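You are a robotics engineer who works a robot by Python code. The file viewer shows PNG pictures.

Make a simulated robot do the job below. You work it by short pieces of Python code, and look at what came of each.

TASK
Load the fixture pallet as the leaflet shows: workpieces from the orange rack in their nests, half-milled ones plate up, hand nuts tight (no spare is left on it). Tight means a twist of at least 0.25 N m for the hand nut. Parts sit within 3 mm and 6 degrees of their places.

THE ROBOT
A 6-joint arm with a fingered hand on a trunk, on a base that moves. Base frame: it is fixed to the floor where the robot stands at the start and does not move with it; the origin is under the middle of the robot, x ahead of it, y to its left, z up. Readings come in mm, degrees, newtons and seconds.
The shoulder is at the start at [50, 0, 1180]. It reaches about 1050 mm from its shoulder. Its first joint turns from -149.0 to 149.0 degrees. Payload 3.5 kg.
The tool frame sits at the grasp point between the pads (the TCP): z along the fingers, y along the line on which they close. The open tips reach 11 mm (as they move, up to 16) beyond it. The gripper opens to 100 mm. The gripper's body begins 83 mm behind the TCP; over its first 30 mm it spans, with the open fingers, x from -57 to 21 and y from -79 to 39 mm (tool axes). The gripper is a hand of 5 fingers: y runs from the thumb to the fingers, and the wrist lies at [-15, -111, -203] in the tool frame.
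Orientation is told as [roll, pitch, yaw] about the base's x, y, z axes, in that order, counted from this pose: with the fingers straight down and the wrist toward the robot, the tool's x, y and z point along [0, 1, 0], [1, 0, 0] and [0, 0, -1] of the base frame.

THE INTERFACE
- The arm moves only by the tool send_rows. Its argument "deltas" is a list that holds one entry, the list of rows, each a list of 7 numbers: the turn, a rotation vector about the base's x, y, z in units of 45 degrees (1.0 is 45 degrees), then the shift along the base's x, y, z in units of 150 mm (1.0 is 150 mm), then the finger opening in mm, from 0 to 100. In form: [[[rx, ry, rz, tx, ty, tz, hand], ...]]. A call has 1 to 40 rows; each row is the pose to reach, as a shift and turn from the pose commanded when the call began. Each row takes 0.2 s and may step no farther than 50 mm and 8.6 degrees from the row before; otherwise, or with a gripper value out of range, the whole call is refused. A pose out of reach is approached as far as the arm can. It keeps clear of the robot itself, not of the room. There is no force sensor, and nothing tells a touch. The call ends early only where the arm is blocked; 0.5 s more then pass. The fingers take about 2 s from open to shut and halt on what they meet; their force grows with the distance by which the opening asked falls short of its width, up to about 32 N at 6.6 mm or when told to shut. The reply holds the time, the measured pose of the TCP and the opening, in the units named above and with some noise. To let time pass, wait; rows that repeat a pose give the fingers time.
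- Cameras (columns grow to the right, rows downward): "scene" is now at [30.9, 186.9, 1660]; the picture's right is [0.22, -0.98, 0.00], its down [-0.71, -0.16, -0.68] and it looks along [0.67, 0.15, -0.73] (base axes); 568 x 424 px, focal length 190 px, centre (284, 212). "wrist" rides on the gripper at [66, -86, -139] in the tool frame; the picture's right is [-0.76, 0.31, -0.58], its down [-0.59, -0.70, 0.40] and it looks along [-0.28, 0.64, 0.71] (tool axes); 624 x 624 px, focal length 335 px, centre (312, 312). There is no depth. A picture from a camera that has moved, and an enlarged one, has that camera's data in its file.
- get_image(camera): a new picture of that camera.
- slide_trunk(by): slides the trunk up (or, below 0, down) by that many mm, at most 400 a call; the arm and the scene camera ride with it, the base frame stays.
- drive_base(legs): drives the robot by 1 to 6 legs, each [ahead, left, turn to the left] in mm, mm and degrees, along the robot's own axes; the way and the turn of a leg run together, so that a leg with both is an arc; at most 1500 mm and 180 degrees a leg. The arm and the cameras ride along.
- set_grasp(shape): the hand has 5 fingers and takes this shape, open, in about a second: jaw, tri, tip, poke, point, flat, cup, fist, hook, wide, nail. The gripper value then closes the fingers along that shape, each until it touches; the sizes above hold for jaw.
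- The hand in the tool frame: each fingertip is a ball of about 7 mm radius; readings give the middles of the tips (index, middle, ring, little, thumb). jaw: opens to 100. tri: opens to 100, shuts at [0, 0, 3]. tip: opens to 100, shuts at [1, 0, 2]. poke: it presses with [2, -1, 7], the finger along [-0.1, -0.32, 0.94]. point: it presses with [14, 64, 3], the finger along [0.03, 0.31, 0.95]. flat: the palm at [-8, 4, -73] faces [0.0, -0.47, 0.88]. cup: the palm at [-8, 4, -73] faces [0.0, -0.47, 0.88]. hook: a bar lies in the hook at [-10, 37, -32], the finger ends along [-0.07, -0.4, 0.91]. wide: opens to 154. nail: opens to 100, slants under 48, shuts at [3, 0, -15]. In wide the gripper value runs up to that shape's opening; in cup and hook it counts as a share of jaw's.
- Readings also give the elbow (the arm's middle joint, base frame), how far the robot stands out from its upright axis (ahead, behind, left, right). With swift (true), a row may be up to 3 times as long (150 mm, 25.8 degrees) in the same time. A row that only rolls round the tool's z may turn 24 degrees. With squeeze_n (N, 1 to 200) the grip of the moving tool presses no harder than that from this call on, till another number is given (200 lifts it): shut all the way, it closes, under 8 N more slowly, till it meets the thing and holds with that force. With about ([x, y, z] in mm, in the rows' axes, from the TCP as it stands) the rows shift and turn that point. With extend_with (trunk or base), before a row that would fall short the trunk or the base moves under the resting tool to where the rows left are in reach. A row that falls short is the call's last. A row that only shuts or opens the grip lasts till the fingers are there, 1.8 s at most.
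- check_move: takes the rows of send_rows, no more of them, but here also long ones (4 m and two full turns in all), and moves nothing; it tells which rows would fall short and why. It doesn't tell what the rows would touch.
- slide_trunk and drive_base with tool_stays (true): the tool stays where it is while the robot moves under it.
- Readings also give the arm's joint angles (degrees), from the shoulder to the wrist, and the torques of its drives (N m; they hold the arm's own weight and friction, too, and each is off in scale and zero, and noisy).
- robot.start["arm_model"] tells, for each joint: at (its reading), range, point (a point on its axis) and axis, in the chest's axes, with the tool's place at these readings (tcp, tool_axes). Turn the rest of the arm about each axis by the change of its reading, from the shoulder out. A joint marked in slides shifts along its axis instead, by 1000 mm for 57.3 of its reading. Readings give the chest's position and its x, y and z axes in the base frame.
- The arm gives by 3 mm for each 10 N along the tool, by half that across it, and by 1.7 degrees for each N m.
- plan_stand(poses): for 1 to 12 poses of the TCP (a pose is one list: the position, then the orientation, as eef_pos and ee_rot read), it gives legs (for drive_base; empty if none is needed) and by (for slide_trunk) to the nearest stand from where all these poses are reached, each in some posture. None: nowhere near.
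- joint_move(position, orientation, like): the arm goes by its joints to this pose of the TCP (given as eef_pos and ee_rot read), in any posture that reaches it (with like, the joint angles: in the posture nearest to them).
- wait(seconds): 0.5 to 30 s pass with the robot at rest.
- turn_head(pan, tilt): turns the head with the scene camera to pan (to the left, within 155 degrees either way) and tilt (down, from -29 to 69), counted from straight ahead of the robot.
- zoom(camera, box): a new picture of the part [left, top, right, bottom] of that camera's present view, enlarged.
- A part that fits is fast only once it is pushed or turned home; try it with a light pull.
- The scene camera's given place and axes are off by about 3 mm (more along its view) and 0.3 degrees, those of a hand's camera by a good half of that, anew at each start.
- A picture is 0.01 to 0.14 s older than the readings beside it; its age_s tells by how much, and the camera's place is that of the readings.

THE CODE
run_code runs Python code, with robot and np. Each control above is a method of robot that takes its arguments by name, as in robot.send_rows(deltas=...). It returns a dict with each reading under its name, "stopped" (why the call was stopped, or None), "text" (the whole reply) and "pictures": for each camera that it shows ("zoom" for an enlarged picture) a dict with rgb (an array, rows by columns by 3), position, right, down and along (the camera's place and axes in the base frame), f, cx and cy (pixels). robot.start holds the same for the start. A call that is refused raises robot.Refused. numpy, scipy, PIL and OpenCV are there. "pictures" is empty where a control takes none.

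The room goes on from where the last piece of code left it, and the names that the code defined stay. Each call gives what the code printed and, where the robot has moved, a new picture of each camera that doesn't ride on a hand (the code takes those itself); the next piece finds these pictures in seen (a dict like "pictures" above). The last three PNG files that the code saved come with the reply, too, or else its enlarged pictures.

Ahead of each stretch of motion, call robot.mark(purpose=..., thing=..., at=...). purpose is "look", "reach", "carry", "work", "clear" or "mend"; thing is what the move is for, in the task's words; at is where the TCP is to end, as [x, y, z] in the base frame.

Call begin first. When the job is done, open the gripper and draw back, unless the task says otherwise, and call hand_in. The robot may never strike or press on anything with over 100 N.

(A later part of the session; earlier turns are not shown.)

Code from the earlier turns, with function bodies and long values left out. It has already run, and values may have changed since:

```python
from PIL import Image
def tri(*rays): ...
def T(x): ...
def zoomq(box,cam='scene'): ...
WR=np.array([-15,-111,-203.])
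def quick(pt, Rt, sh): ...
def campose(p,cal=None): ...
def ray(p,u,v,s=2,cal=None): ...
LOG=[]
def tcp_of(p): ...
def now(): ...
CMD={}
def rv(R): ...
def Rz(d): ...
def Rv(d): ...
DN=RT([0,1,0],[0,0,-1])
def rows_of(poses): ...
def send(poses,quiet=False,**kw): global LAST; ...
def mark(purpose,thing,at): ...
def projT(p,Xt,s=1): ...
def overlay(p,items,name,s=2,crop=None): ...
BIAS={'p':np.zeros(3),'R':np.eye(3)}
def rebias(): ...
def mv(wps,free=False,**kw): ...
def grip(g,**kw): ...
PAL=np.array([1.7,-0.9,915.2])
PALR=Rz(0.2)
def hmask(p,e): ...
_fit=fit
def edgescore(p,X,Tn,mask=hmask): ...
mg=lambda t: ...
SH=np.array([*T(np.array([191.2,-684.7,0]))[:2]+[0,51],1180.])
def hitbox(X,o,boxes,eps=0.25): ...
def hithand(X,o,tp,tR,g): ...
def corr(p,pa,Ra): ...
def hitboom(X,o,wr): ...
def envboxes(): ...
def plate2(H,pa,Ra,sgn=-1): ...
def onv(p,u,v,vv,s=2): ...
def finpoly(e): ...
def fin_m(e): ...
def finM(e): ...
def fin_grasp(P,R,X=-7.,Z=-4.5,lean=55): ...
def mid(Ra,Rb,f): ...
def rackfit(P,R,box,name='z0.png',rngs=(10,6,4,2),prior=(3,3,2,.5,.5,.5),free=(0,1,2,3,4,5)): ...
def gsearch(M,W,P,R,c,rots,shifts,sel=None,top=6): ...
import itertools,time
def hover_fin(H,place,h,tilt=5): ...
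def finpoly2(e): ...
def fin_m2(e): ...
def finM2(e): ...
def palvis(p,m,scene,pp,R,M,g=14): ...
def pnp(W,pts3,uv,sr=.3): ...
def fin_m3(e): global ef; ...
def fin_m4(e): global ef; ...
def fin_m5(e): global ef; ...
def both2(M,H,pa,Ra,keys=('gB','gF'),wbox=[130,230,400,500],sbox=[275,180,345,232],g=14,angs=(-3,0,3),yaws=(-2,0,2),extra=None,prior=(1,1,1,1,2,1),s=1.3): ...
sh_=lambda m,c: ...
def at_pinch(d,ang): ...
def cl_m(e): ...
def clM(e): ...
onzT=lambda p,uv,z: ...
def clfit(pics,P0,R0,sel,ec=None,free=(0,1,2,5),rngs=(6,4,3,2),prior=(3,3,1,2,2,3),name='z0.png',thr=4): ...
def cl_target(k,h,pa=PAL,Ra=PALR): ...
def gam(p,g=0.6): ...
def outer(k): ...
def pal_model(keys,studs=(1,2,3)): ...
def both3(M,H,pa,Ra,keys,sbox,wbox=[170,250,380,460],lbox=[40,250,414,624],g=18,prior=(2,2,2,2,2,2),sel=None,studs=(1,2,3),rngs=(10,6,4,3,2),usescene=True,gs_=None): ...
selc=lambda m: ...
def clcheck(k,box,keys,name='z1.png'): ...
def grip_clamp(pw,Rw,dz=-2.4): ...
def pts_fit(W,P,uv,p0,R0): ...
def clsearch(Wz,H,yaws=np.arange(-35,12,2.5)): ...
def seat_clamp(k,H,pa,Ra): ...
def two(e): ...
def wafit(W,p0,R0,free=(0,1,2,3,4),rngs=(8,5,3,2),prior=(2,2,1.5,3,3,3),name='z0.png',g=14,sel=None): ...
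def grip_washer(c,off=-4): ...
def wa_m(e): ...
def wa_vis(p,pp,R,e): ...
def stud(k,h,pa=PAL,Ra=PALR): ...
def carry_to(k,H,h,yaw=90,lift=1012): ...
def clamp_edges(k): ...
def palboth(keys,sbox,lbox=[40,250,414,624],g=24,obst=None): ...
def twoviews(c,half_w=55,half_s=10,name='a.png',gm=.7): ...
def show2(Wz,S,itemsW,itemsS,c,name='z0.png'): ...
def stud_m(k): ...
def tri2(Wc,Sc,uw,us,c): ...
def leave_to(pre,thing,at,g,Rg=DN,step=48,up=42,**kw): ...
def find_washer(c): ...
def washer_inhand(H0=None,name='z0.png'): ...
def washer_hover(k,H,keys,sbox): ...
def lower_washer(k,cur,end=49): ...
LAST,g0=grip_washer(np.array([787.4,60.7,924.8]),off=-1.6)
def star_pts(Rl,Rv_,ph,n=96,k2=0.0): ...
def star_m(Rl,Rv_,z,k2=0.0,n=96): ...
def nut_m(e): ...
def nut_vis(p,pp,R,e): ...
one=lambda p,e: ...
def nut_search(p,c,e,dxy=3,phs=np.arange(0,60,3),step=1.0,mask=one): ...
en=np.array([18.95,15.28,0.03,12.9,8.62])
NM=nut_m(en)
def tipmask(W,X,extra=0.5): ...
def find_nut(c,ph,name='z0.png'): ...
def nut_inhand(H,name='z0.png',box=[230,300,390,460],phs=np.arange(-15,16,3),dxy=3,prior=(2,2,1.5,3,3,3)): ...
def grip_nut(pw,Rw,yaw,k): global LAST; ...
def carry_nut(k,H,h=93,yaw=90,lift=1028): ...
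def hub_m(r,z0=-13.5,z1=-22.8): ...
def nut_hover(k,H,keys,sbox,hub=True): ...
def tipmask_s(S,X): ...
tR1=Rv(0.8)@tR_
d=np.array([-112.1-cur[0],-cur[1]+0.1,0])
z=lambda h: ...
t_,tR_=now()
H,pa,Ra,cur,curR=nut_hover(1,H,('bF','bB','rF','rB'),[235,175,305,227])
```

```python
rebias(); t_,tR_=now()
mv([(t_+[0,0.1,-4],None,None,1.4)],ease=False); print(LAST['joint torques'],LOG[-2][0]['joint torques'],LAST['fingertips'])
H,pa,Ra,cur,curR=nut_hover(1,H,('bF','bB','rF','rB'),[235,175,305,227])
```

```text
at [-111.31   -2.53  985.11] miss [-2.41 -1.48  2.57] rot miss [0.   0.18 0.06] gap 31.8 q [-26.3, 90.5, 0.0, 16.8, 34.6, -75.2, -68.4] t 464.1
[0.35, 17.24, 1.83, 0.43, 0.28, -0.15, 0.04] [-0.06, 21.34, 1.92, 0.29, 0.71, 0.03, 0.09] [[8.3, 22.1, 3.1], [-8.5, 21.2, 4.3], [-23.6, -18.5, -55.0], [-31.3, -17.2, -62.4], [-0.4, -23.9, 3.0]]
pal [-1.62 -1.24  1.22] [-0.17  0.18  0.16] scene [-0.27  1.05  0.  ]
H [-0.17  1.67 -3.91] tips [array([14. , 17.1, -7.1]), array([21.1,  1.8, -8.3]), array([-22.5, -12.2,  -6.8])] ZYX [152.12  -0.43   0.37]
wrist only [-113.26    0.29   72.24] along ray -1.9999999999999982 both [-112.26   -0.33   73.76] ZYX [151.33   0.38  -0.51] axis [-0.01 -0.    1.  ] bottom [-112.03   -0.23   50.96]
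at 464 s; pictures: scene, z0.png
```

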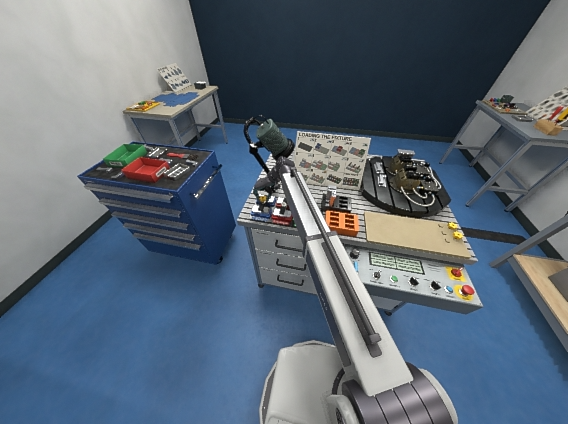

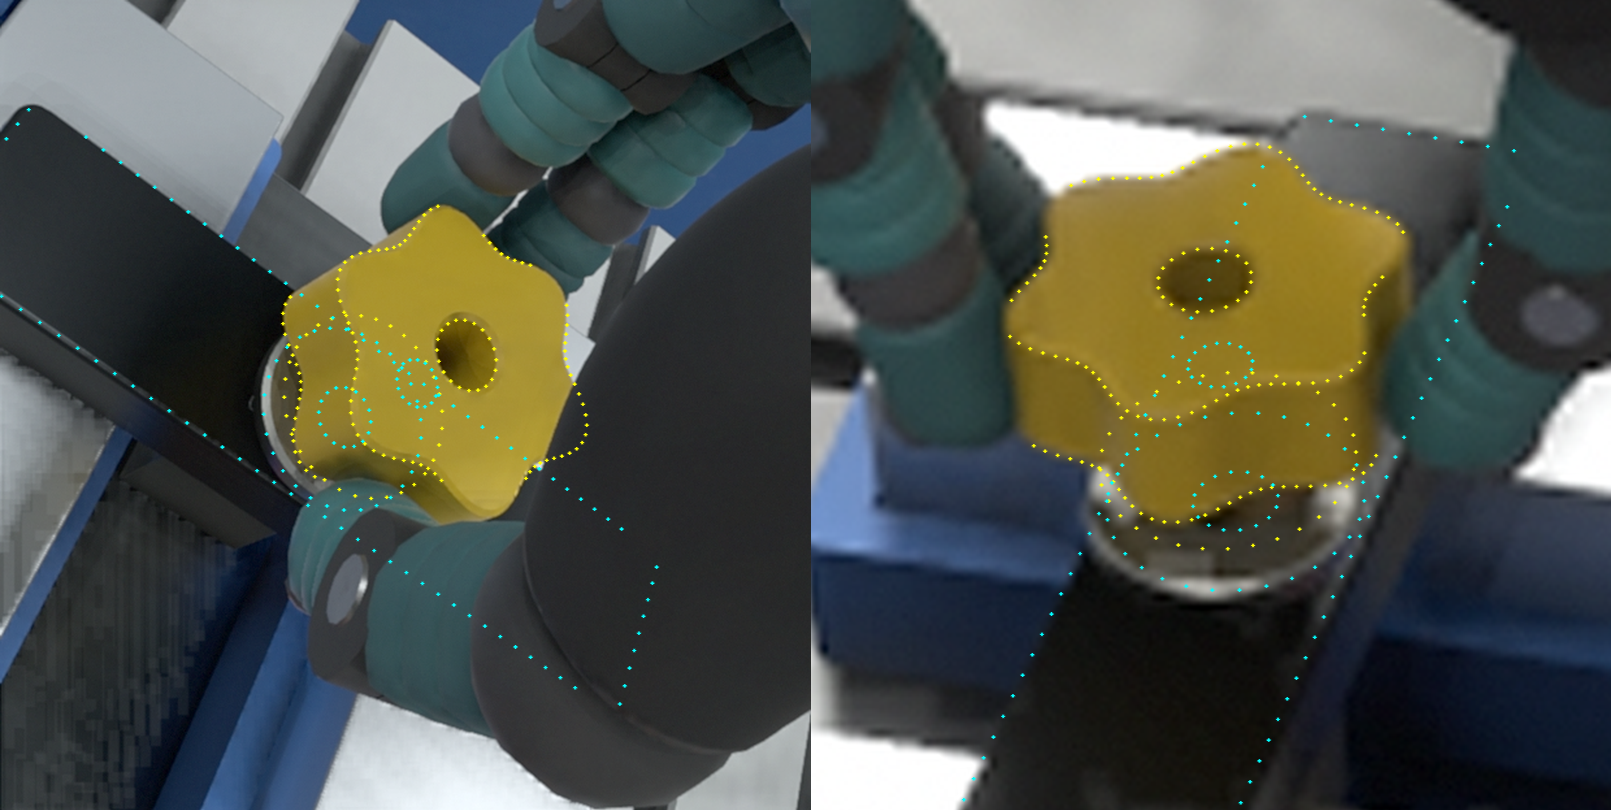

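```python
def nut_scene(k,h0,ph0=None,name='z1.png',hand=True,keys=None,dph=np.arange(0,60,3),hs=np.arange(-6,3.1,.5)):
    keys=keys or {1:('bF','bB','rF','rB'),2:('bF','bB','rF','rB','gF','gB'),3:('rF','rB','gF','gB')}[k]
    q=projT(robot.get_image(camera='scene')['pictures']['scene'],stud(k,45)); S=gam(zoomq([int(q[0]-20),int(q[1]-15),int(q[0]+20),int(q[1]+15)]),.8)
    t,tR=now(); pe=np.vstack([pal_model(keys,studs=()),clamp_edges(k)]); o=T(campose(S)[0]); X=pe[:,:3]@PALR.T+PAL
    v2=~hitbox(X+[0,0,.6],o,envboxes()+[(stud(k,45)-[19,19,0],stud(k,76)+[19,19,0])],0)&~hithand(X,o,t,tR,CMD['g'] if CMD['g']>30 else 34)&~hitboom(X,o,t+tR@WR)
    ps_,Rs_,_=_fit(S,pe,PAL,PALR,free=(0,1),rngs=(8,5,3,2),mask=lambda p,e:v2,verbose=False); Sc=corr(S,ps_,Rs_)
    best=(-1,)
    for ph in (dph if ph0 is None else ph0+np.arange(-9,10,3)):
        R=Rz(ph); c=stud(k,h0); v=nut_vis(Sc,c,R,en)&(tipmask_s(Sc,NM[:,:3]@R.T+c) if hand else True); m=NM[v]
        for dz in hs:
            s=edgescore(Sc,m[:,:3]@R.T+c+[0,0,dz],m[:,3:]@R.T,mask=one)
            if s>best[0]: best=(s,ph,dz,v)
    _,ph,dz,v=best; pp,R,_=_fit(Sc,NM,stud(k,h0+dz),Rz(ph),free=(0,2,5),rngs=(5,3,2),mask=lambda p,e:v,verbose=False)
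    d=PALR.T@(pp-stud(k,0)); ph=np.degrees(np.arctan2(R[1,0],R[0,0]))%60; print('nut',k,'du %.2f top %.2f phase %.1f'%(d[0],d[2],ph),'score %.0f n %d pal n %d'%(best[0],v.sum(),v2.sum()))
    if name:
        c=projT(Sc,pp,3); x0=int(np.clip(c[0]-450,0,1704-900)); y0=int(np.clip(c[1]-330,0,1272-760)); overlay(Sc,[(NM[v],pp,R),(pe[v2],PAL,PALR)],name,s=3,crop=(x0,y0,x0+900,y0+760))
    return d[2],ph
print(nut_scene(1,73.7,name=None))
def roll(ang,dz=0,c_tool=np.array([0.2,0.8,0]),astep=8.4,g=None,**kw):
    p0,R0=CMD['p'],CMD['R']; c=p0+R0@c_tool; n=int(np.ceil(abs(ang)/astep+0.8)); w=np.ones(n); w[0]=0.6; w[-1]=0.6; ts=np.cumsum(w)/w.sum(); ps=[]
    for t in ts:
        R=Rz(ang*t)@R0; ps.append((c-R@c_tool+[0,0,dz*t],R,CMD['g'] if g is None else g))
    return ps
ps=roll(-143); print(len(ps),robot.check_move(deltas=[rows_of(ps)])['text'][:200],quick(ps[-1][0],ps[-1][1],SH))
```

```text
nut 1 du -0.66 top 73.62 phase 31.8 score 46 n 134 pal n 324
(np.float64(73.61897558644841), np.float64(31.763688709619895))
18 every row is in reach
fingertips at the last pose, as now bent (base frame): [[721.0, 2.0, 980.0], [713.0, -11.0, 979.0], [670.0, -3.0, 1037.0], [666.0, -11.0, 1045.0], [678.0, 19.0, 979.0]] (np.float64(798.6988365271586), np.float64(90.28483162496894), np.float64(93.19859074976564))
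at 464 s; pictures: scene, 1127_zoom.png
```

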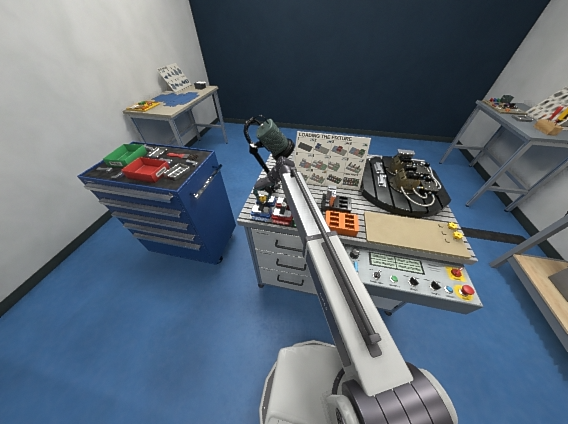

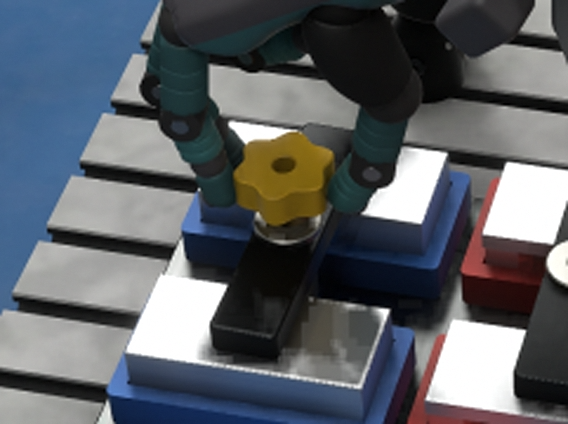

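```python
mark('work','hand nut',CMD['p']+BIAS['p'])
r=send(ps); print(r['fingertips'],r['joint torques'])
Wz,H,v=nut_inhand(H,box=[200,290,390,480])
print(nut_scene(1,73.6))
```

```text
at [-110.18   -2.51  984.74] err [0.35 2.2  2.59] rot err [ 0.3   0.02 -0.08] gap 30.4 q [-42.1, 90.5, 0.0, 18.4, -37.7, -93.1, 93.7] tq [-1.97, 20.32, 1.57, 1.55, -0.09, 0.18, 0.18] t 468.0
[[8.2, 21.6, 3.6], [-8.2, 21.6, 4.5], [-23.6, -18.5, -55.0], [-31.3, -17.2, -62.4], [-0.2, -23.3, 2.9]] [-1.97, 20.32, 1.57, 1.55, -0.09, 0.18, 0.18]
H [ 0.06  1.84 -4.1 ] tips [array([13.8, 16.5, -7.5]), array([21.4,  1.9, -8.5]), array([-22.1, -11.8,  -7.2])] ZYX [ 9.43 -0.41 -0.05]
nut 1 du 0.31 top 76.39 phase 19.9 score 16 n 136 pal n 176
(np.float64(76.39465650895363), np.float64(19.864361756032213))
at 468 s; pictures: scene, z0.png, z1.png
```

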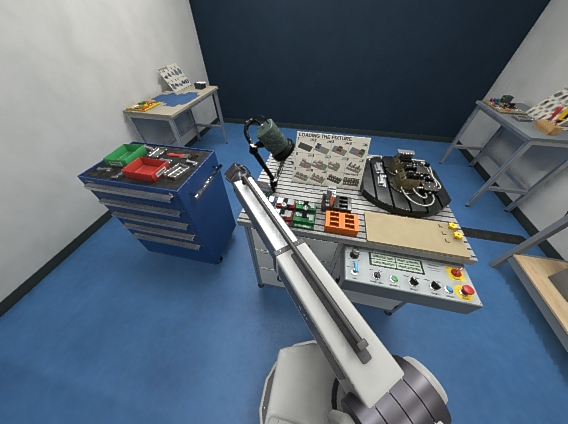

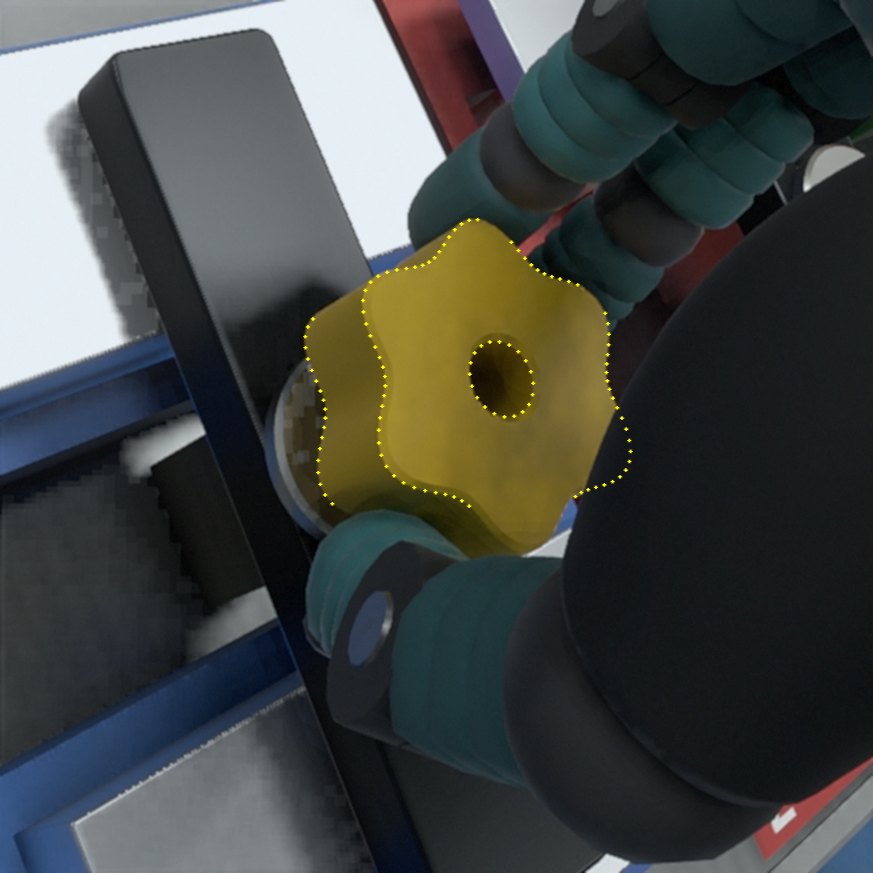

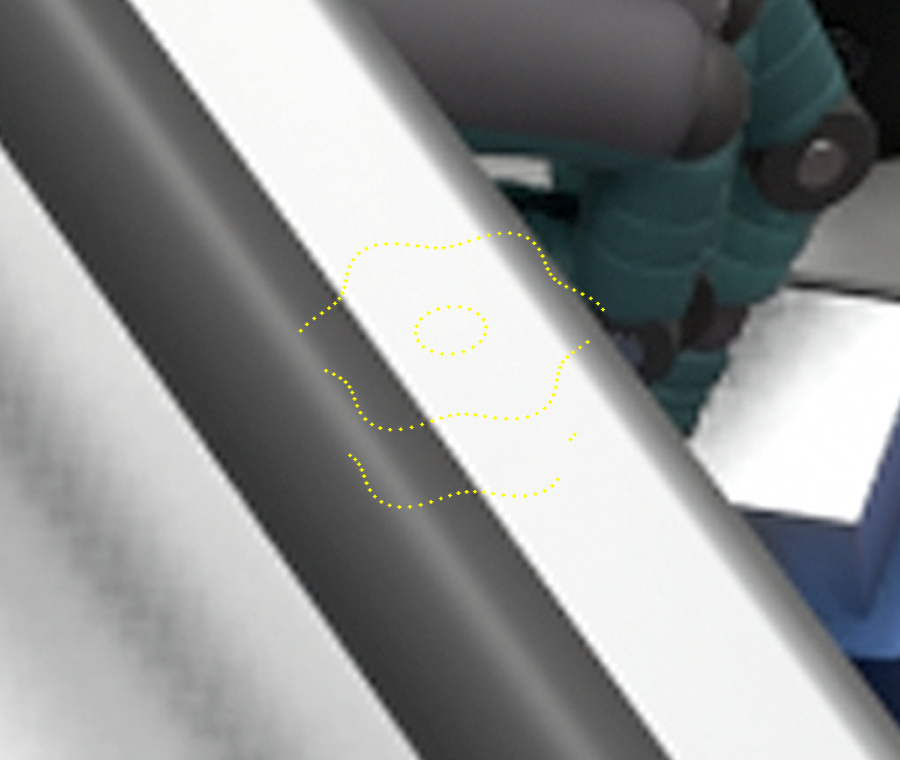

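```python
def nut_wrist(k,H,name='z0.png',h0=None,ph=None,lbox=[40,200,444,604]):
    keys={1:('bF','bB','rF','rB'),2:('bF','bB','rF','rB','gF','gB'),3:('rF','rB','gF','gB')}[k]
    Wl=zoomq(lbox,'wrist'); t,tR=tcp_of(Wl); pe=np.vstack([pal_model(keys,studs=()),clamp_edges(k)]); o=T(campose(Wl)[0]); X=pe[:,:3]@PALR.T+PAL
    v1=~hitbox(X+[0,0,.6],o,envboxes()+[(stud(k,45)-[19,19,0],stud(k,76)+[19,19,0])],0)&tipmask(Wl,X,2)
    best=max([(edgescore(Wl,pe[v1][:,:3]@PALR.T+PAL+d,pe[v1][:,3:]@PALR.T),tuple(d)) for d in np.array(list(itertools.product(np.arange(-4,4.1,1),np.arange(-4,4.1,1),np.arange(-3,3.1,1.5))))])
    pa,Ra,_=_fit(Wl,pe,PAL+best[1],PALR,rngs=(4,3,2),prior=(2,2,2,.08,.08,.08),mask=lambda p,e:v1&hmask(p,e),verbose=False)
    Wc=corr(Wl,pa,Ra); best=(-1,)
    for ph_ in (np.arange(0,60,3) if ph is None else ph+np.arange(-9,10,3)):
        R=Rz(ph_); c=stud(k,h0); v=nut_vis(Wc,c,R,en)&tipmask(Wl,NM[:,:3]@R.T+c); m=NM[v]
        for dz in np.arange(-7,5.1,.5):
            s=edgescore(Wc,m[:,:3]@R.T+c+[0,0,dz],m[:,3:]@R.T)
            if s>best[0]: best=(s,ph_,dz,v)
    _,ph_,dz,v=best; pp,R,_=_fit(Wc,NM,stud(k,h0+dz),Rz(ph_),free=(0,1,2,5),prior=(.05,.05,3,1,1,3),rngs=(4,3,2),mask=lambda p,e:v&hmask(p,e),verbose=False)
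    d=PALR.T@(pp-stud(k,0)); ph_=np.degrees(np.arctan2(R[1,0],R[0,0]))%60; print('wrist: nut',k,d,'phase %.1f'%ph_,'pal',pa-PAL,'tcp rel stud',Ra.T@(t-stud(k,0,pa,Ra)))
    if name: overlay(gam(Wc,.7),[(NM[v],pp,R),(pe[v1],PAL,PALR)],name,s=1.5)
    return d[2],ph_,pa,Ra
print(nut_wrist(1,H,h0=73.3,name=None)[:2])
tq0=LAST['joint torques']; send([(CMD['p']+[0,0,d],CMD['R'],CMD['g']) for d in (2,4,5.5)]); print(tq0,LAST['joint torques'],LAST['fingertips'])
print(nut_wrist(1,H,h0=73.3)[:2])
```

```text
wrist: nut 1 [-0.02  0.3  69.95] phase 9.8 pal [-0.67 -0.76 -0.42] tcp rel stud [-1.67 -0.95 66.22]
(np.float64(69.95197142148481), np.float64(9.794319065684633))
at [-110.21   -2.23  986.44] err [ 0.31  2.49 -1.21] rot err [-0.06  0.02  0.01] gap 29.6 q [-42.1, 90.6, 0.0, 18.4, -37.6, -93.4, 93.6] tq [-1.97, 26.2, 2.07, 4.06, -0.78, 0.42, 0.17] t 468.6
[-1.97, 20.32, 1.57, 1.55, -0.09, 0.18, 0.18] [-1.97, 26.2, 2.07, 4.06, -0.78, 0.42, 0.17] [[8.1, 22.5, 4.6], [-8.2, 21.6, 4.5], [-23.6, -18.5, -55.0], [-31.3, -17.2, -62.4], [-0.2, -23.3, 2.9]]
wrist: nut 1 [-0.02 -0.22 70.32] phase 8.6 pal [-0.32 -0.66  1.2 ] tcp rel stud [-1.57 -1.54 67.1 ]
(np.float64(70.32070822220032), np.float64(8.56998746221225))
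at 469 s; pictures: scene, z0.png
```

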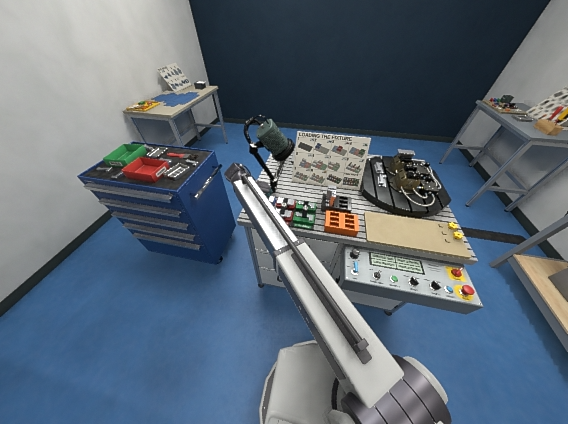

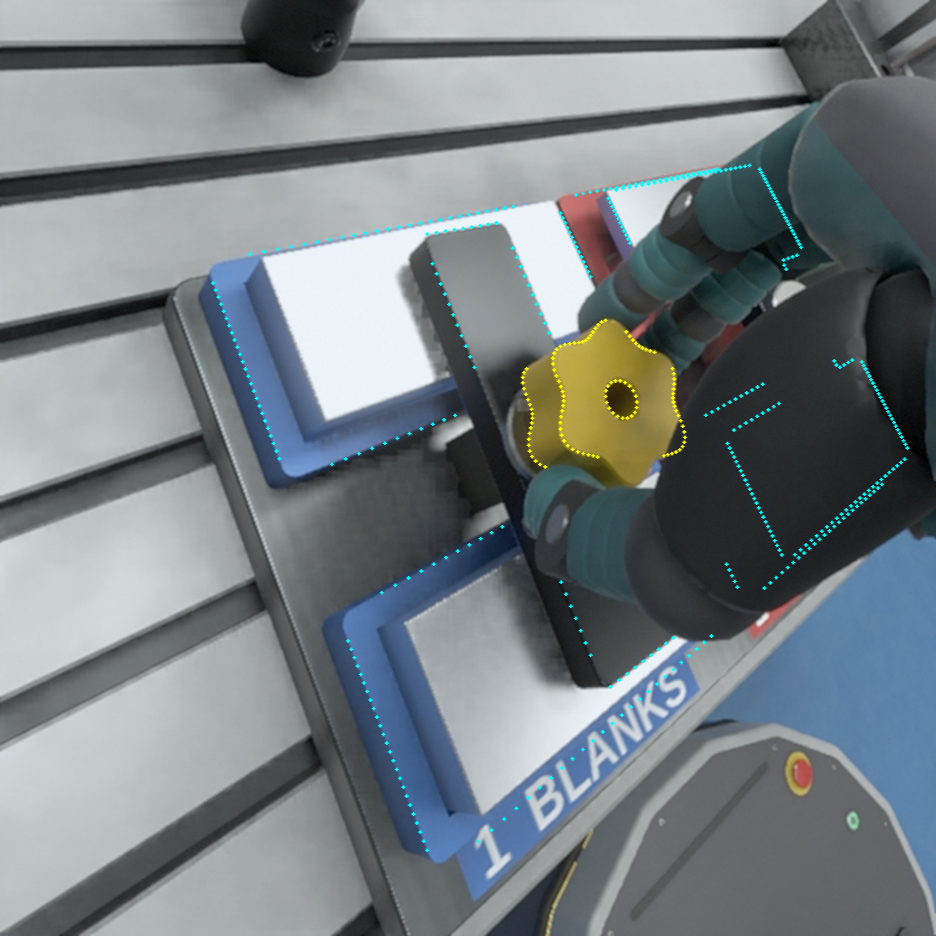

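```python
send([(CMD['p']+[0,0,-2],CMD['R'],52)],quiet=True,squeeze_n=12); grip(52)
def rollq(ang,astep=20,dz=0,g=None):
    p0,R0=CMD['p'],CMD['R']; n=int(np.ceil(abs(ang)/astep+0.8)); w=np.ones(n); w[0]=0.6; w[-1]=0.6; ts=np.cumsum(w)/w.sum()
    return [(p0,R0@Rz(-ang*t),CMD['g'] if g is None else g) for t in ts]
ps=rollq(120); print(len(ps),np.degrees(rv(ps[-1][1]@DN.T)),CMD['R'][:,2])
r=send(ps); print(r['fingertips'])
print(nut_scene(1,72.5)); print(nut_wrist(1,H,h0=72.5)[:2])
```

```text
grip gap 53.1 tips [[8.2, 33.2, 4.0], [-9.3, 33.3, 3.7], [-22.9, -15.8, -41.6], [-33.3, -16.4, -49.4], [0.1, -34.2, 3.3]] at [-111.97   -3.57  986.06] t 470.4
7 [ 0.07 -0.63 67.08] [ 0.01  0.01 -1.  ]
at [-111.38   -1.    987.59] err [-0.85  3.71  1.95] rot err [ 0.09 -0.19 -0.21] gap 53.1 q [-28.4, 90.8, 0.0, 14.5, 24.5, -62.5, -44.7] tq [0.48, 19.98, 1.36, 0.37, 0.59, 0.21, 0.04] t 472.2
[[8.2, 33.2, 4.0], [-9.3, 33.3, 3.7], [-22.9, -15.8, -41.6], [-33.3, -16.4, -49.4], [0.1, -34.2, 3.3]]
nut 1 du -0.52 top 73.10 phase 8.7 score 45 n 147 pal n 232
(np.float64(73.10202166046474), np.float64(8.716386172483075))
wrist: nut 1 [-1.32  1.31 71.18] phase 8.8 pal [-0.27  0.36  2.28] tcp rel stud [-1.29  0.5  69.65]
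(np.float64(71.17617907910119), np.float64(8.778165495577106))
at 472 s; pictures: scene, z1.png, z0.png
```

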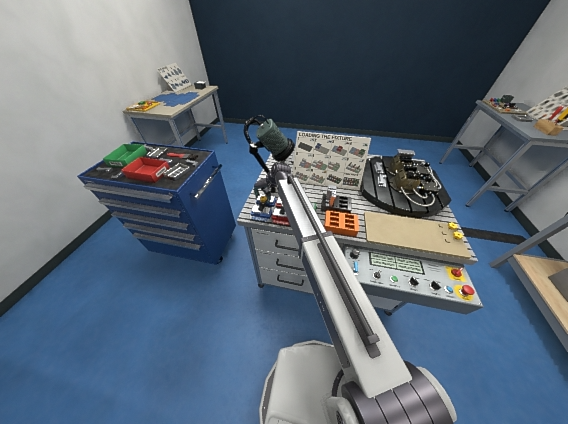

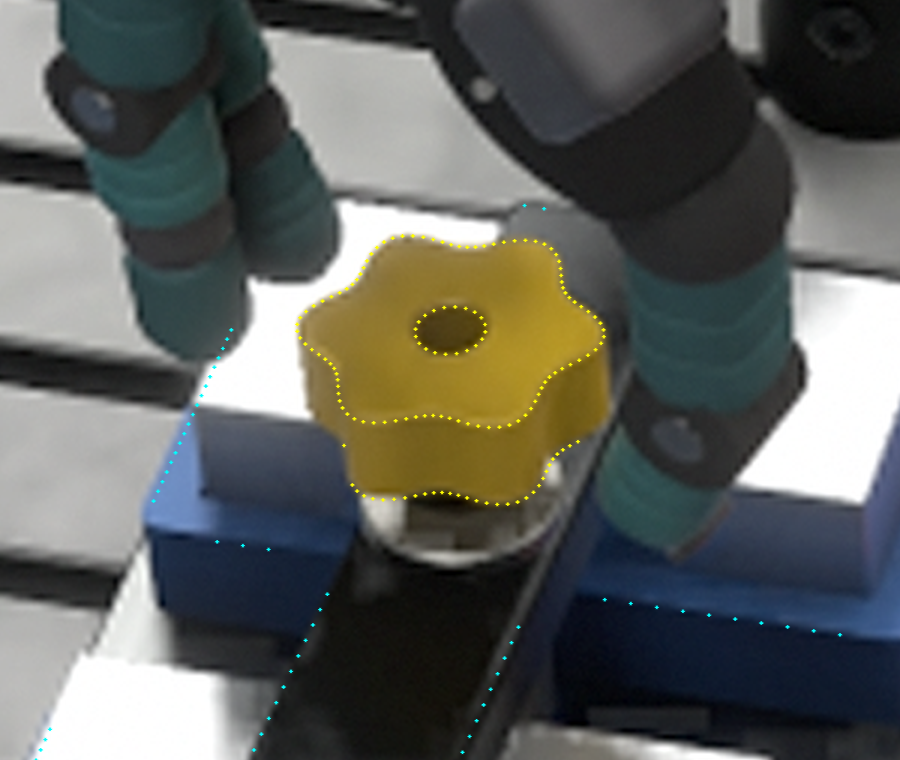

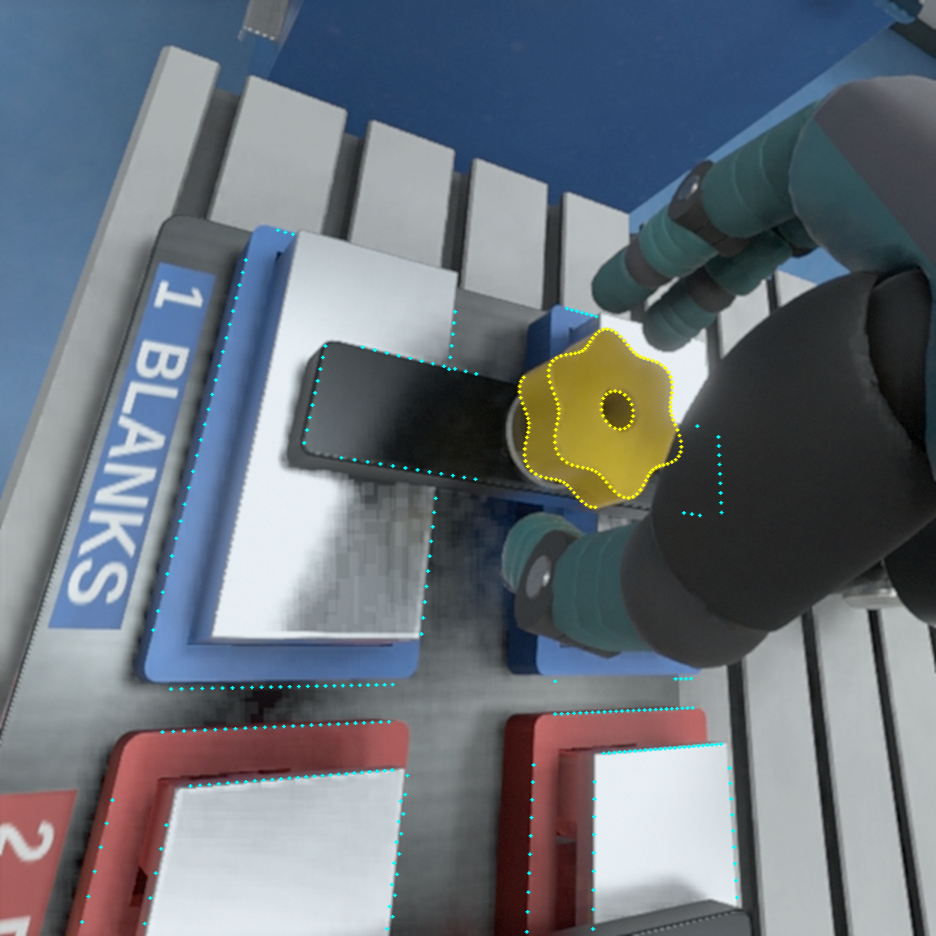

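```python
send([(CMD['p']+[0,0,d],CMD['R'],CMD['g']) for d in (10,20,26)],quiet=True)
LAST=robot.set_grasp(shape='poke'); CMD['g']=100.; print(LAST['text'][:600])
S=zoomq([240,175,290,212]); a=np.array(Image.fromarray(S['rgb']).resize((1136,848),Image.LANCZOS)); b=np.array(Image.fromarray(zoomq([200,240,460,500],'wrist')['rgb']).resize((848,848),Image.LANCZOS))
Image.fromarray(np.hstack([b,a[:,100:950]])).save('a.png')
```

```text
clock: 474.8
eef_pos: [697.8, 7.4, 1012.9]
ee_rot: [-0.5, 0.2, 88.5]
finger_gap: 0.1
shape: poke
fingertips: [[2.1, 7.2, 1.1], [-9.0, -10.1, -28.1], [-23.8, -15.6, -36.2], [-37.5, -12.1, -40.7], [10.0, 1.0, -37.4]]
joint angles: [-28.4, 92.8, 0.0, 14.5, 24.2, -64.4, -43.7]
joint torques: [0.26, 21.07, 1.99, 2.09, 0.46, 0.28, 0.11]
elbow: [645.7, -183.6, 1210.4]
trunk travel left (down, up): [-675.0, 35.0]
robot x, y, heading: [189.4, -687.2, 21.6]
stands out: [790.0, 310.0, 502.0, 310.0]
chest position: [190.1, -682.8, 1178.2]
chest axes: [[0.9303, 0.3668, 0.0005], [-0.3668, 0.9303, -0.0015],
at 475 s; pictures: scene, a.png
```

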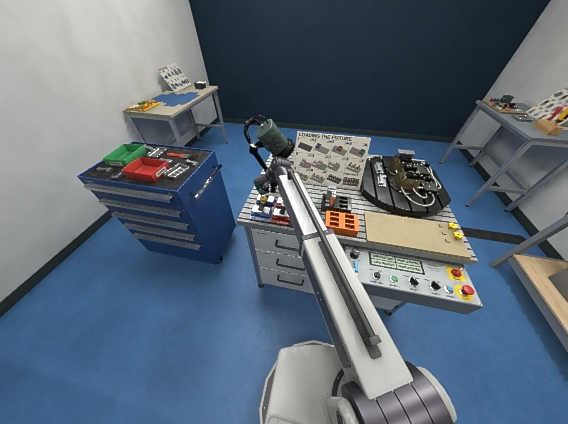

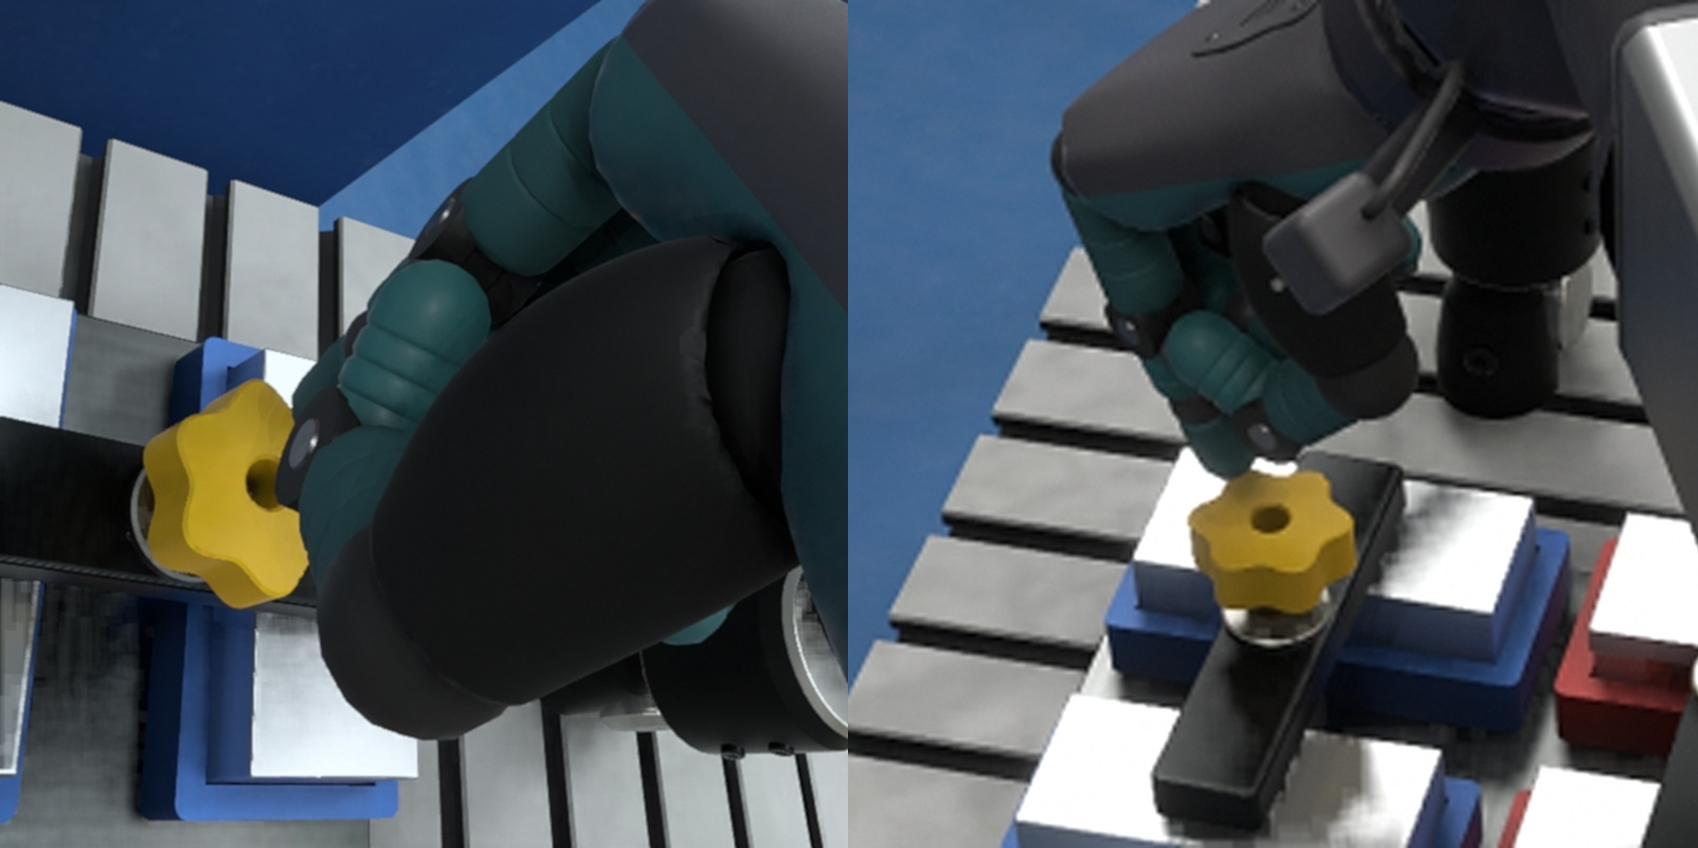

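```python
Wz=zoomq([200,240,460,500],'wrist'); S=zoomq([240,175,290,212]); pa,Ra,ps_,Rs_=palboth(('bF','bB','rF','rB'),[235,175,305,227],obst=(np.array([-19,-19,-45.]),np.array([19,19,4.])))
Wc=corr(Wz,pa,Ra); Sc=corr(S,ps_,Rs_); t,tR=tcp_of(Wz); Q=PALR@Ra.T; tc=PAL+Q@(t-pa); tRc=Q@tR
for nm,uw,us in (('thumb disc',(305,447),(1262,440)),('PIP disc',(441,217),(1126,327)),('nut hole',(268,483),(1271,518))):
    X,res=tri(ray(Wc,uw[0]*624/848,uw[1]*624/848,1),ray(Sc,(us[0]-748),us[1],2)); X=T(X); print(nm,'tool',tRc.T@(X-tc),'pal',PALR.T@(X-PAL),res)
tip=tc+tRc@np.array(LAST['fingertips'][0]); print('tip',PALR.T@(tip-PAL),projT(Sc,tip,2)+[748,0],'cmd',CMD['p'],tc)
```

```text
pal [ 0.09 -1.13  0.86] [-0.46  0.19  0.13] scene [-0.95  1.05  0.  ]
thumb disc tool [ 15.77 -18.1  -24.18] pal [-103.    -23.27  119.17] [0.45 0.45]
PIP disc tool [ 15.54  18.03 -37.65] pal [-136.24   -8.86  132.36] [0.79 0.79]
nut hole tool [ 0.58 -2.24 18.97] pal [-110.92   -2.5    76.16] [0.59 0.59]
tip [-120.43   -0.36   93.93] [1224.06  447.2 ] cmd [-110.53   -4.71 1011.65] [-111.3    -2.6  1010.32]
at 475 s; pictures: 1221_zoom.png, 1222_zoom.png, 1223_zoom.png
```

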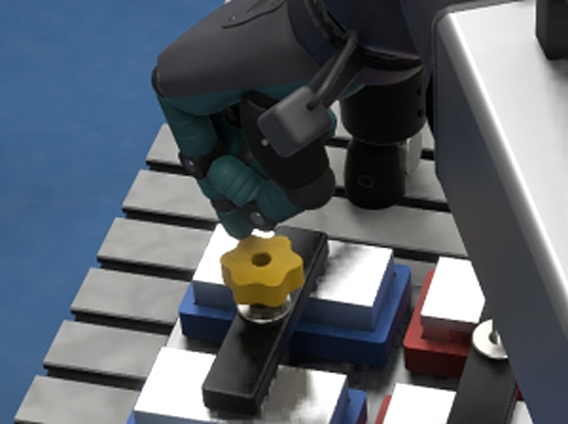

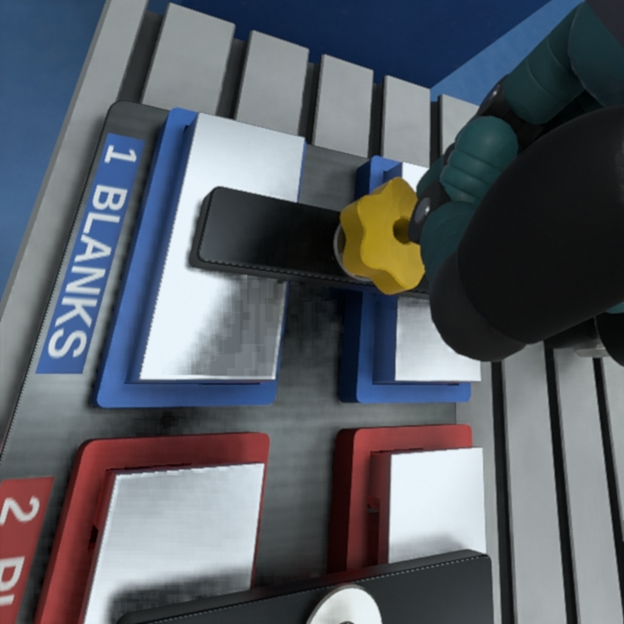

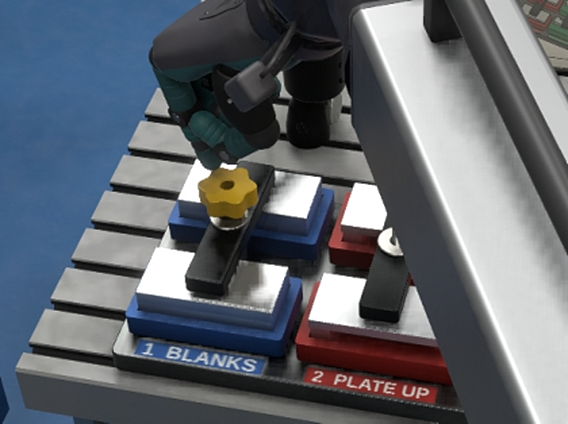

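```python
SP={'c':np.array([-110.0+0.2,-4.07+0.3]),'z0':1011.65-94.6,'R':CMD['R'].copy(),'tip':np.array(LAST['fingertips'][0])}
def spin_pose(th,r,h):
    off=SP['R']@(SP['tip']+[0,0.5,0]); return (np.array([SP['c'][0]+r*np.cos(np.radians(th))-off[0],SP['c'][1]+r*np.sin(np.radians(th))-off[1],SP['z0']+h]),SP['R'],100.)
def spin_rows(th0,deg,h0,r=24.0,step=24,r_end=23.3):
    n=int(round(deg/step))+1; w=np.ones(n); w[0]=0.5; w[-1]=0.5; ts=np.cumsum(w)/w.sum()
    return [spin_pose(th0-deg*t,r if i<n-1 else r_end,h0-1.25*deg*t/360) for i,t in enumerate(ts)]
th=158.7; h=68.6
mark('work','hand nut',spin_pose(th,24,h)[0])
ps=[spin_pose(th,17,90),spin_pose(th,24.5,84),spin_pose(th,25,76),spin_pose(th,24.6,70),spin_pose(th,23.6,h)]+spin_rows(th,360,h)
r=send(ps); print(r['fingertips'][0],r['joint torques']); th-=360; h-=1.25
print(nut_scene(1,72,hand=False))
```

```text
at [-123.89    6.87  984.84] err [-0.28  3.24  0.44] rot err [-0.13 -0.07 -0.32] gap 0.1 q [-29.0, 90.7, 0.0, 15.3, 24.4, -62.3, -44.1] tq [1.92, 20.1, 1.66, -0.68, 0.02, 0.14, 0.0] t 479.5
[2.4, 5.9, 0.5] [1.92, 20.1, 1.66, -0.68, 0.02, 0.14, 0.0]
nut 1 du 0.45 top 72.74 phase 53.9 score 41 n 150 pal n 219
(np.float64(72.73539520231134), np.float64(53.90336818880984))
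at 479 s; pictures: scene, z1.png
```

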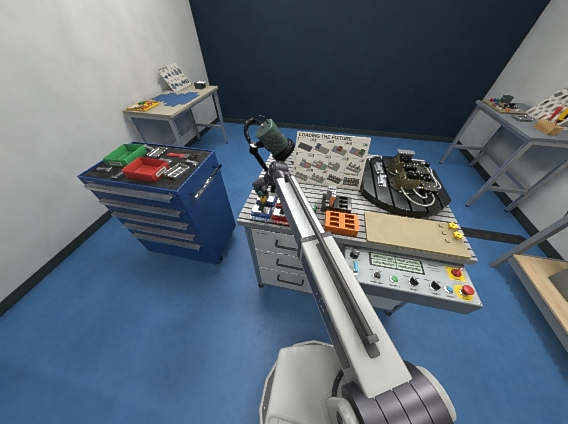

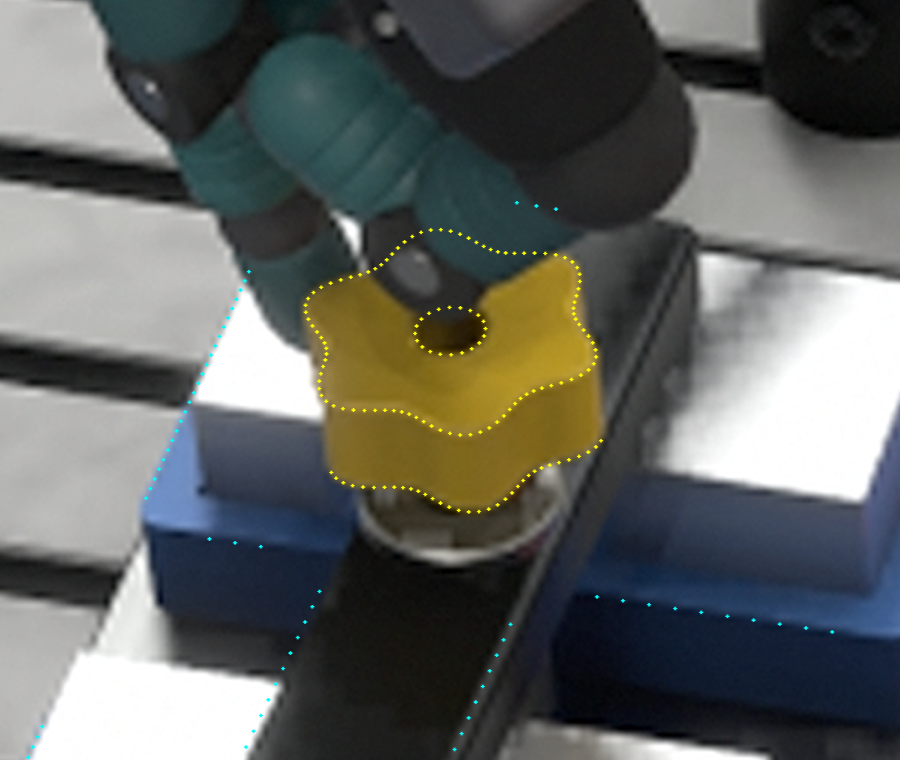

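```python
def nut_scene(k,h0,ph0=None,name='z1.png',hand=True,keys=None,dph=np.arange(0,60,3),hs=np.arange(-6,3.1,.5)):
    keys=keys or {1:('bF','bB','rF','rB'),2:('bF','bB','rF','rB','gF','gB'),3:('rF','rB','gF','gB')}[k]
    q=projT(robot.get_image(camera='scene')['pictures']['scene'],stud(k,30)); S=gam(zoomq([int(q[0]-22),int(q[1]-16.5),int(q[0]+22),int(q[1]+16.5)]),.8)
    t,tR=now(); pe=pal_model(keys,studs=()); o=T(campose(S)[0]); X=pe[:,:3]@PALR.T+PAL
    v2=~hitbox(X+[0,0,.6],o,envboxes()+[(stud(k,45)-[19,19,0],stud(k,76)+[19,19,0])],0)&~hitboom(X,o,t+tR@WR)&(pe[:,1]<25)
    ps_,Rs_,_=_fit(S,pe,PAL,PALR,free=(0,1),rngs=(8,5,3,2),mask=lambda p,e:v2,verbose=False); Sc=corr(S,ps_,Rs_)
    best=(-1,)
    for ph in (dph if ph0 is None else ph0+np.arange(-9,10,3)):
        R=Rz(ph); c=stud(k,h0); X=NM[:,:3]@R.T+c; v=nut_vis(Sc,c,R,en)&(tipmask_s(Sc,X) if hand else (X[:,1]-c[1]<4)); m=NM[v]
        for dz in hs:
            s=edgescore(Sc,m[:,:3]@R.T+c+[0,0,dz],m[:,3:]@R.T,mask=one)
            if s>best[0]: best=(s,ph,dz,v)
    _,ph,dz,v=best; pp,R,_=_fit(Sc,NM,stud(k,h0+dz),Rz(ph),free=(0,2,5),rngs=(5,3,2),mask=lambda p,e:v,verbose=False)
    d=PALR.T@(pp-stud(k,0)); ph=np.degrees(np.arctan2(R[1,0],R[0,0]))%60; print('nut',k,'du %.2f top %.2f phase %.1f'%(d[0],d[2],ph),'score %.0f n %d pal n %d'%(best[0],v.sum(),v2.sum()),ps_-PAL)
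    if name:
        c=projT(Sc,pp,3); x0=int(np.clip(c[0]-450,0,1704-1000)); y0=int(np.clip(c[1]-280,0,1272-900)); overlay(Sc,[(NM[v],pp,R),(pe[v2],PAL,PALR)],name,s=3,crop=(x0,y0,x0+1000,y0+900))
    return d[2],ph
nut_scene(1,72,hand=False,name=None)
h=68.0
r=send(spin_rows(th,720,h,r=22.4,r_end=22)); print(r['fingertips'][0],r['joint torques']); th-=720; h-=2.5
print(nut_scene(1,71,hand=False))
```

```text
nut 1 du -0.53 top 72.77 phase 54.0 score 45 n 106 pal n 160 [0.1  0.72 0.  ]
at [-123.25    6.72  982.45] err [-0.85  3.57 -0.1 ] rot err [-0.1  -0.21 -0.19] gap 0.1 q [-29.0, 90.6, 0.0, 15.3, 24.4, -62.2, -44.2] tq [2.06, 20.3, 1.59, -1.48, -0.07, 0.13, 0.02] t 486.2
[2.2, 7.4, 2.2] [2.06, 20.3, 1.59, -1.48, -0.07, 0.13, 0.02]
nut 1 du -0.62 top 71.35 phase 43.0 score 44 n 107 pal n 160 [0.05 0.73 0.  ]
(np.float64(71.34585691913207), np.float64(43.02241467182435))
at 486 s; pictures: scene, z1.png
```

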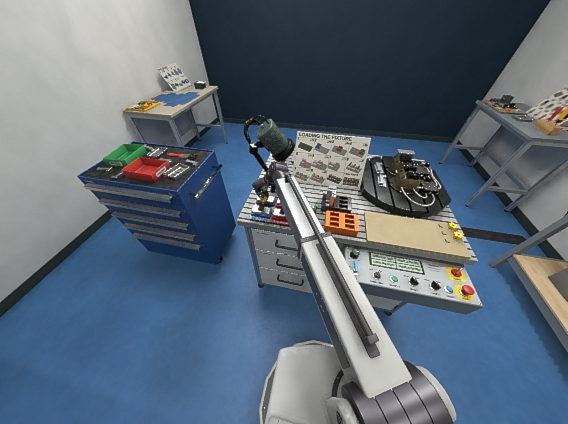

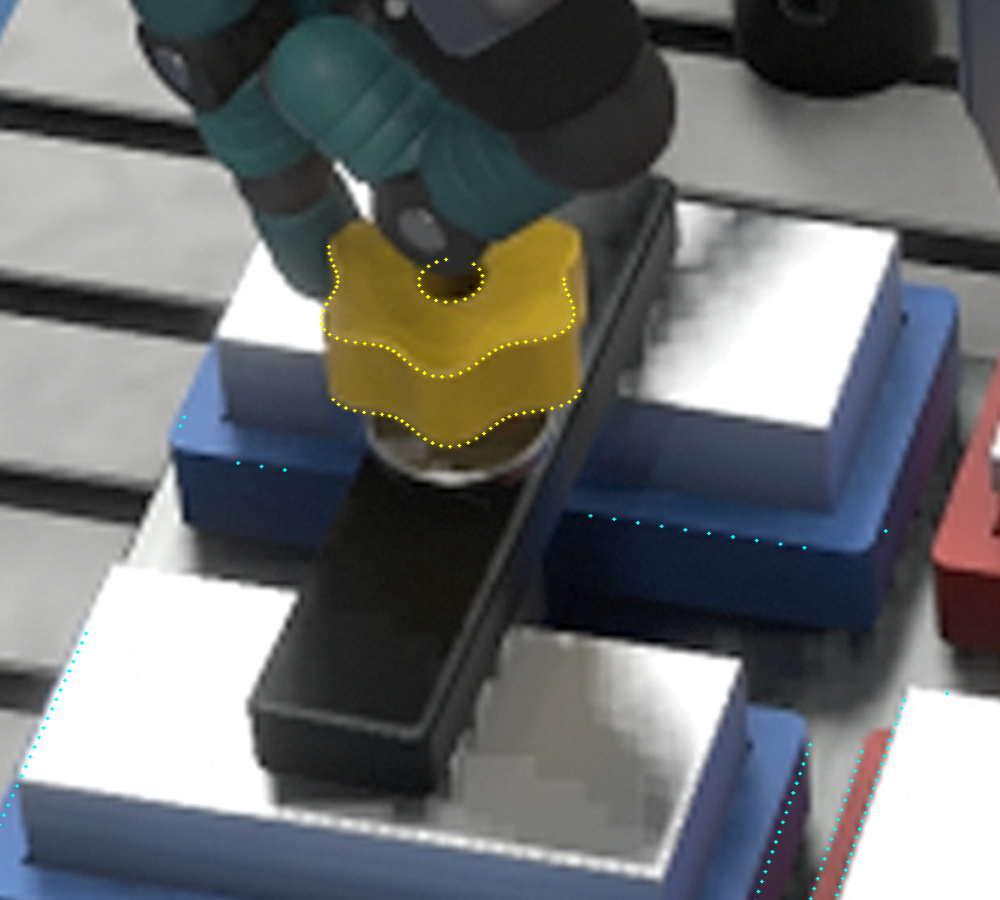

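```python
h=66.6
r=send(spin_rows(th,720,h,r=20.9,r_end=21)); print(r['fingertips'][0],r['joint torques']); th-=720; h-=2.5
print(nut_scene(1,69.5,hand=False))
```

```text
at [-121.82    6.06  982.07] err [-0.36  3.27  0.92] rot err [-0.15 -0.1  -0.34] gap 0.1 q [-28.9, 90.5, 0.0, 15.2, 24.5, -62.1, -44.3] tq [1.31, 20.11, 2.0, -0.82, 0.1, 0.2, 0.09] t 492.9
[0.9, 10.1, 1.9] [1.31, 20.11, 2.0, -0.82, 0.1, 0.2, 0.09]
nut 1 du -0.73 top 69.72 phase 4.6 score 42 n 106 pal n 161 [0.1  0.74 0.  ]
(np.float64(69.7187486546029), np.float64(4.597951783504706))
at 493 s; pictures: scene, z1.png
```

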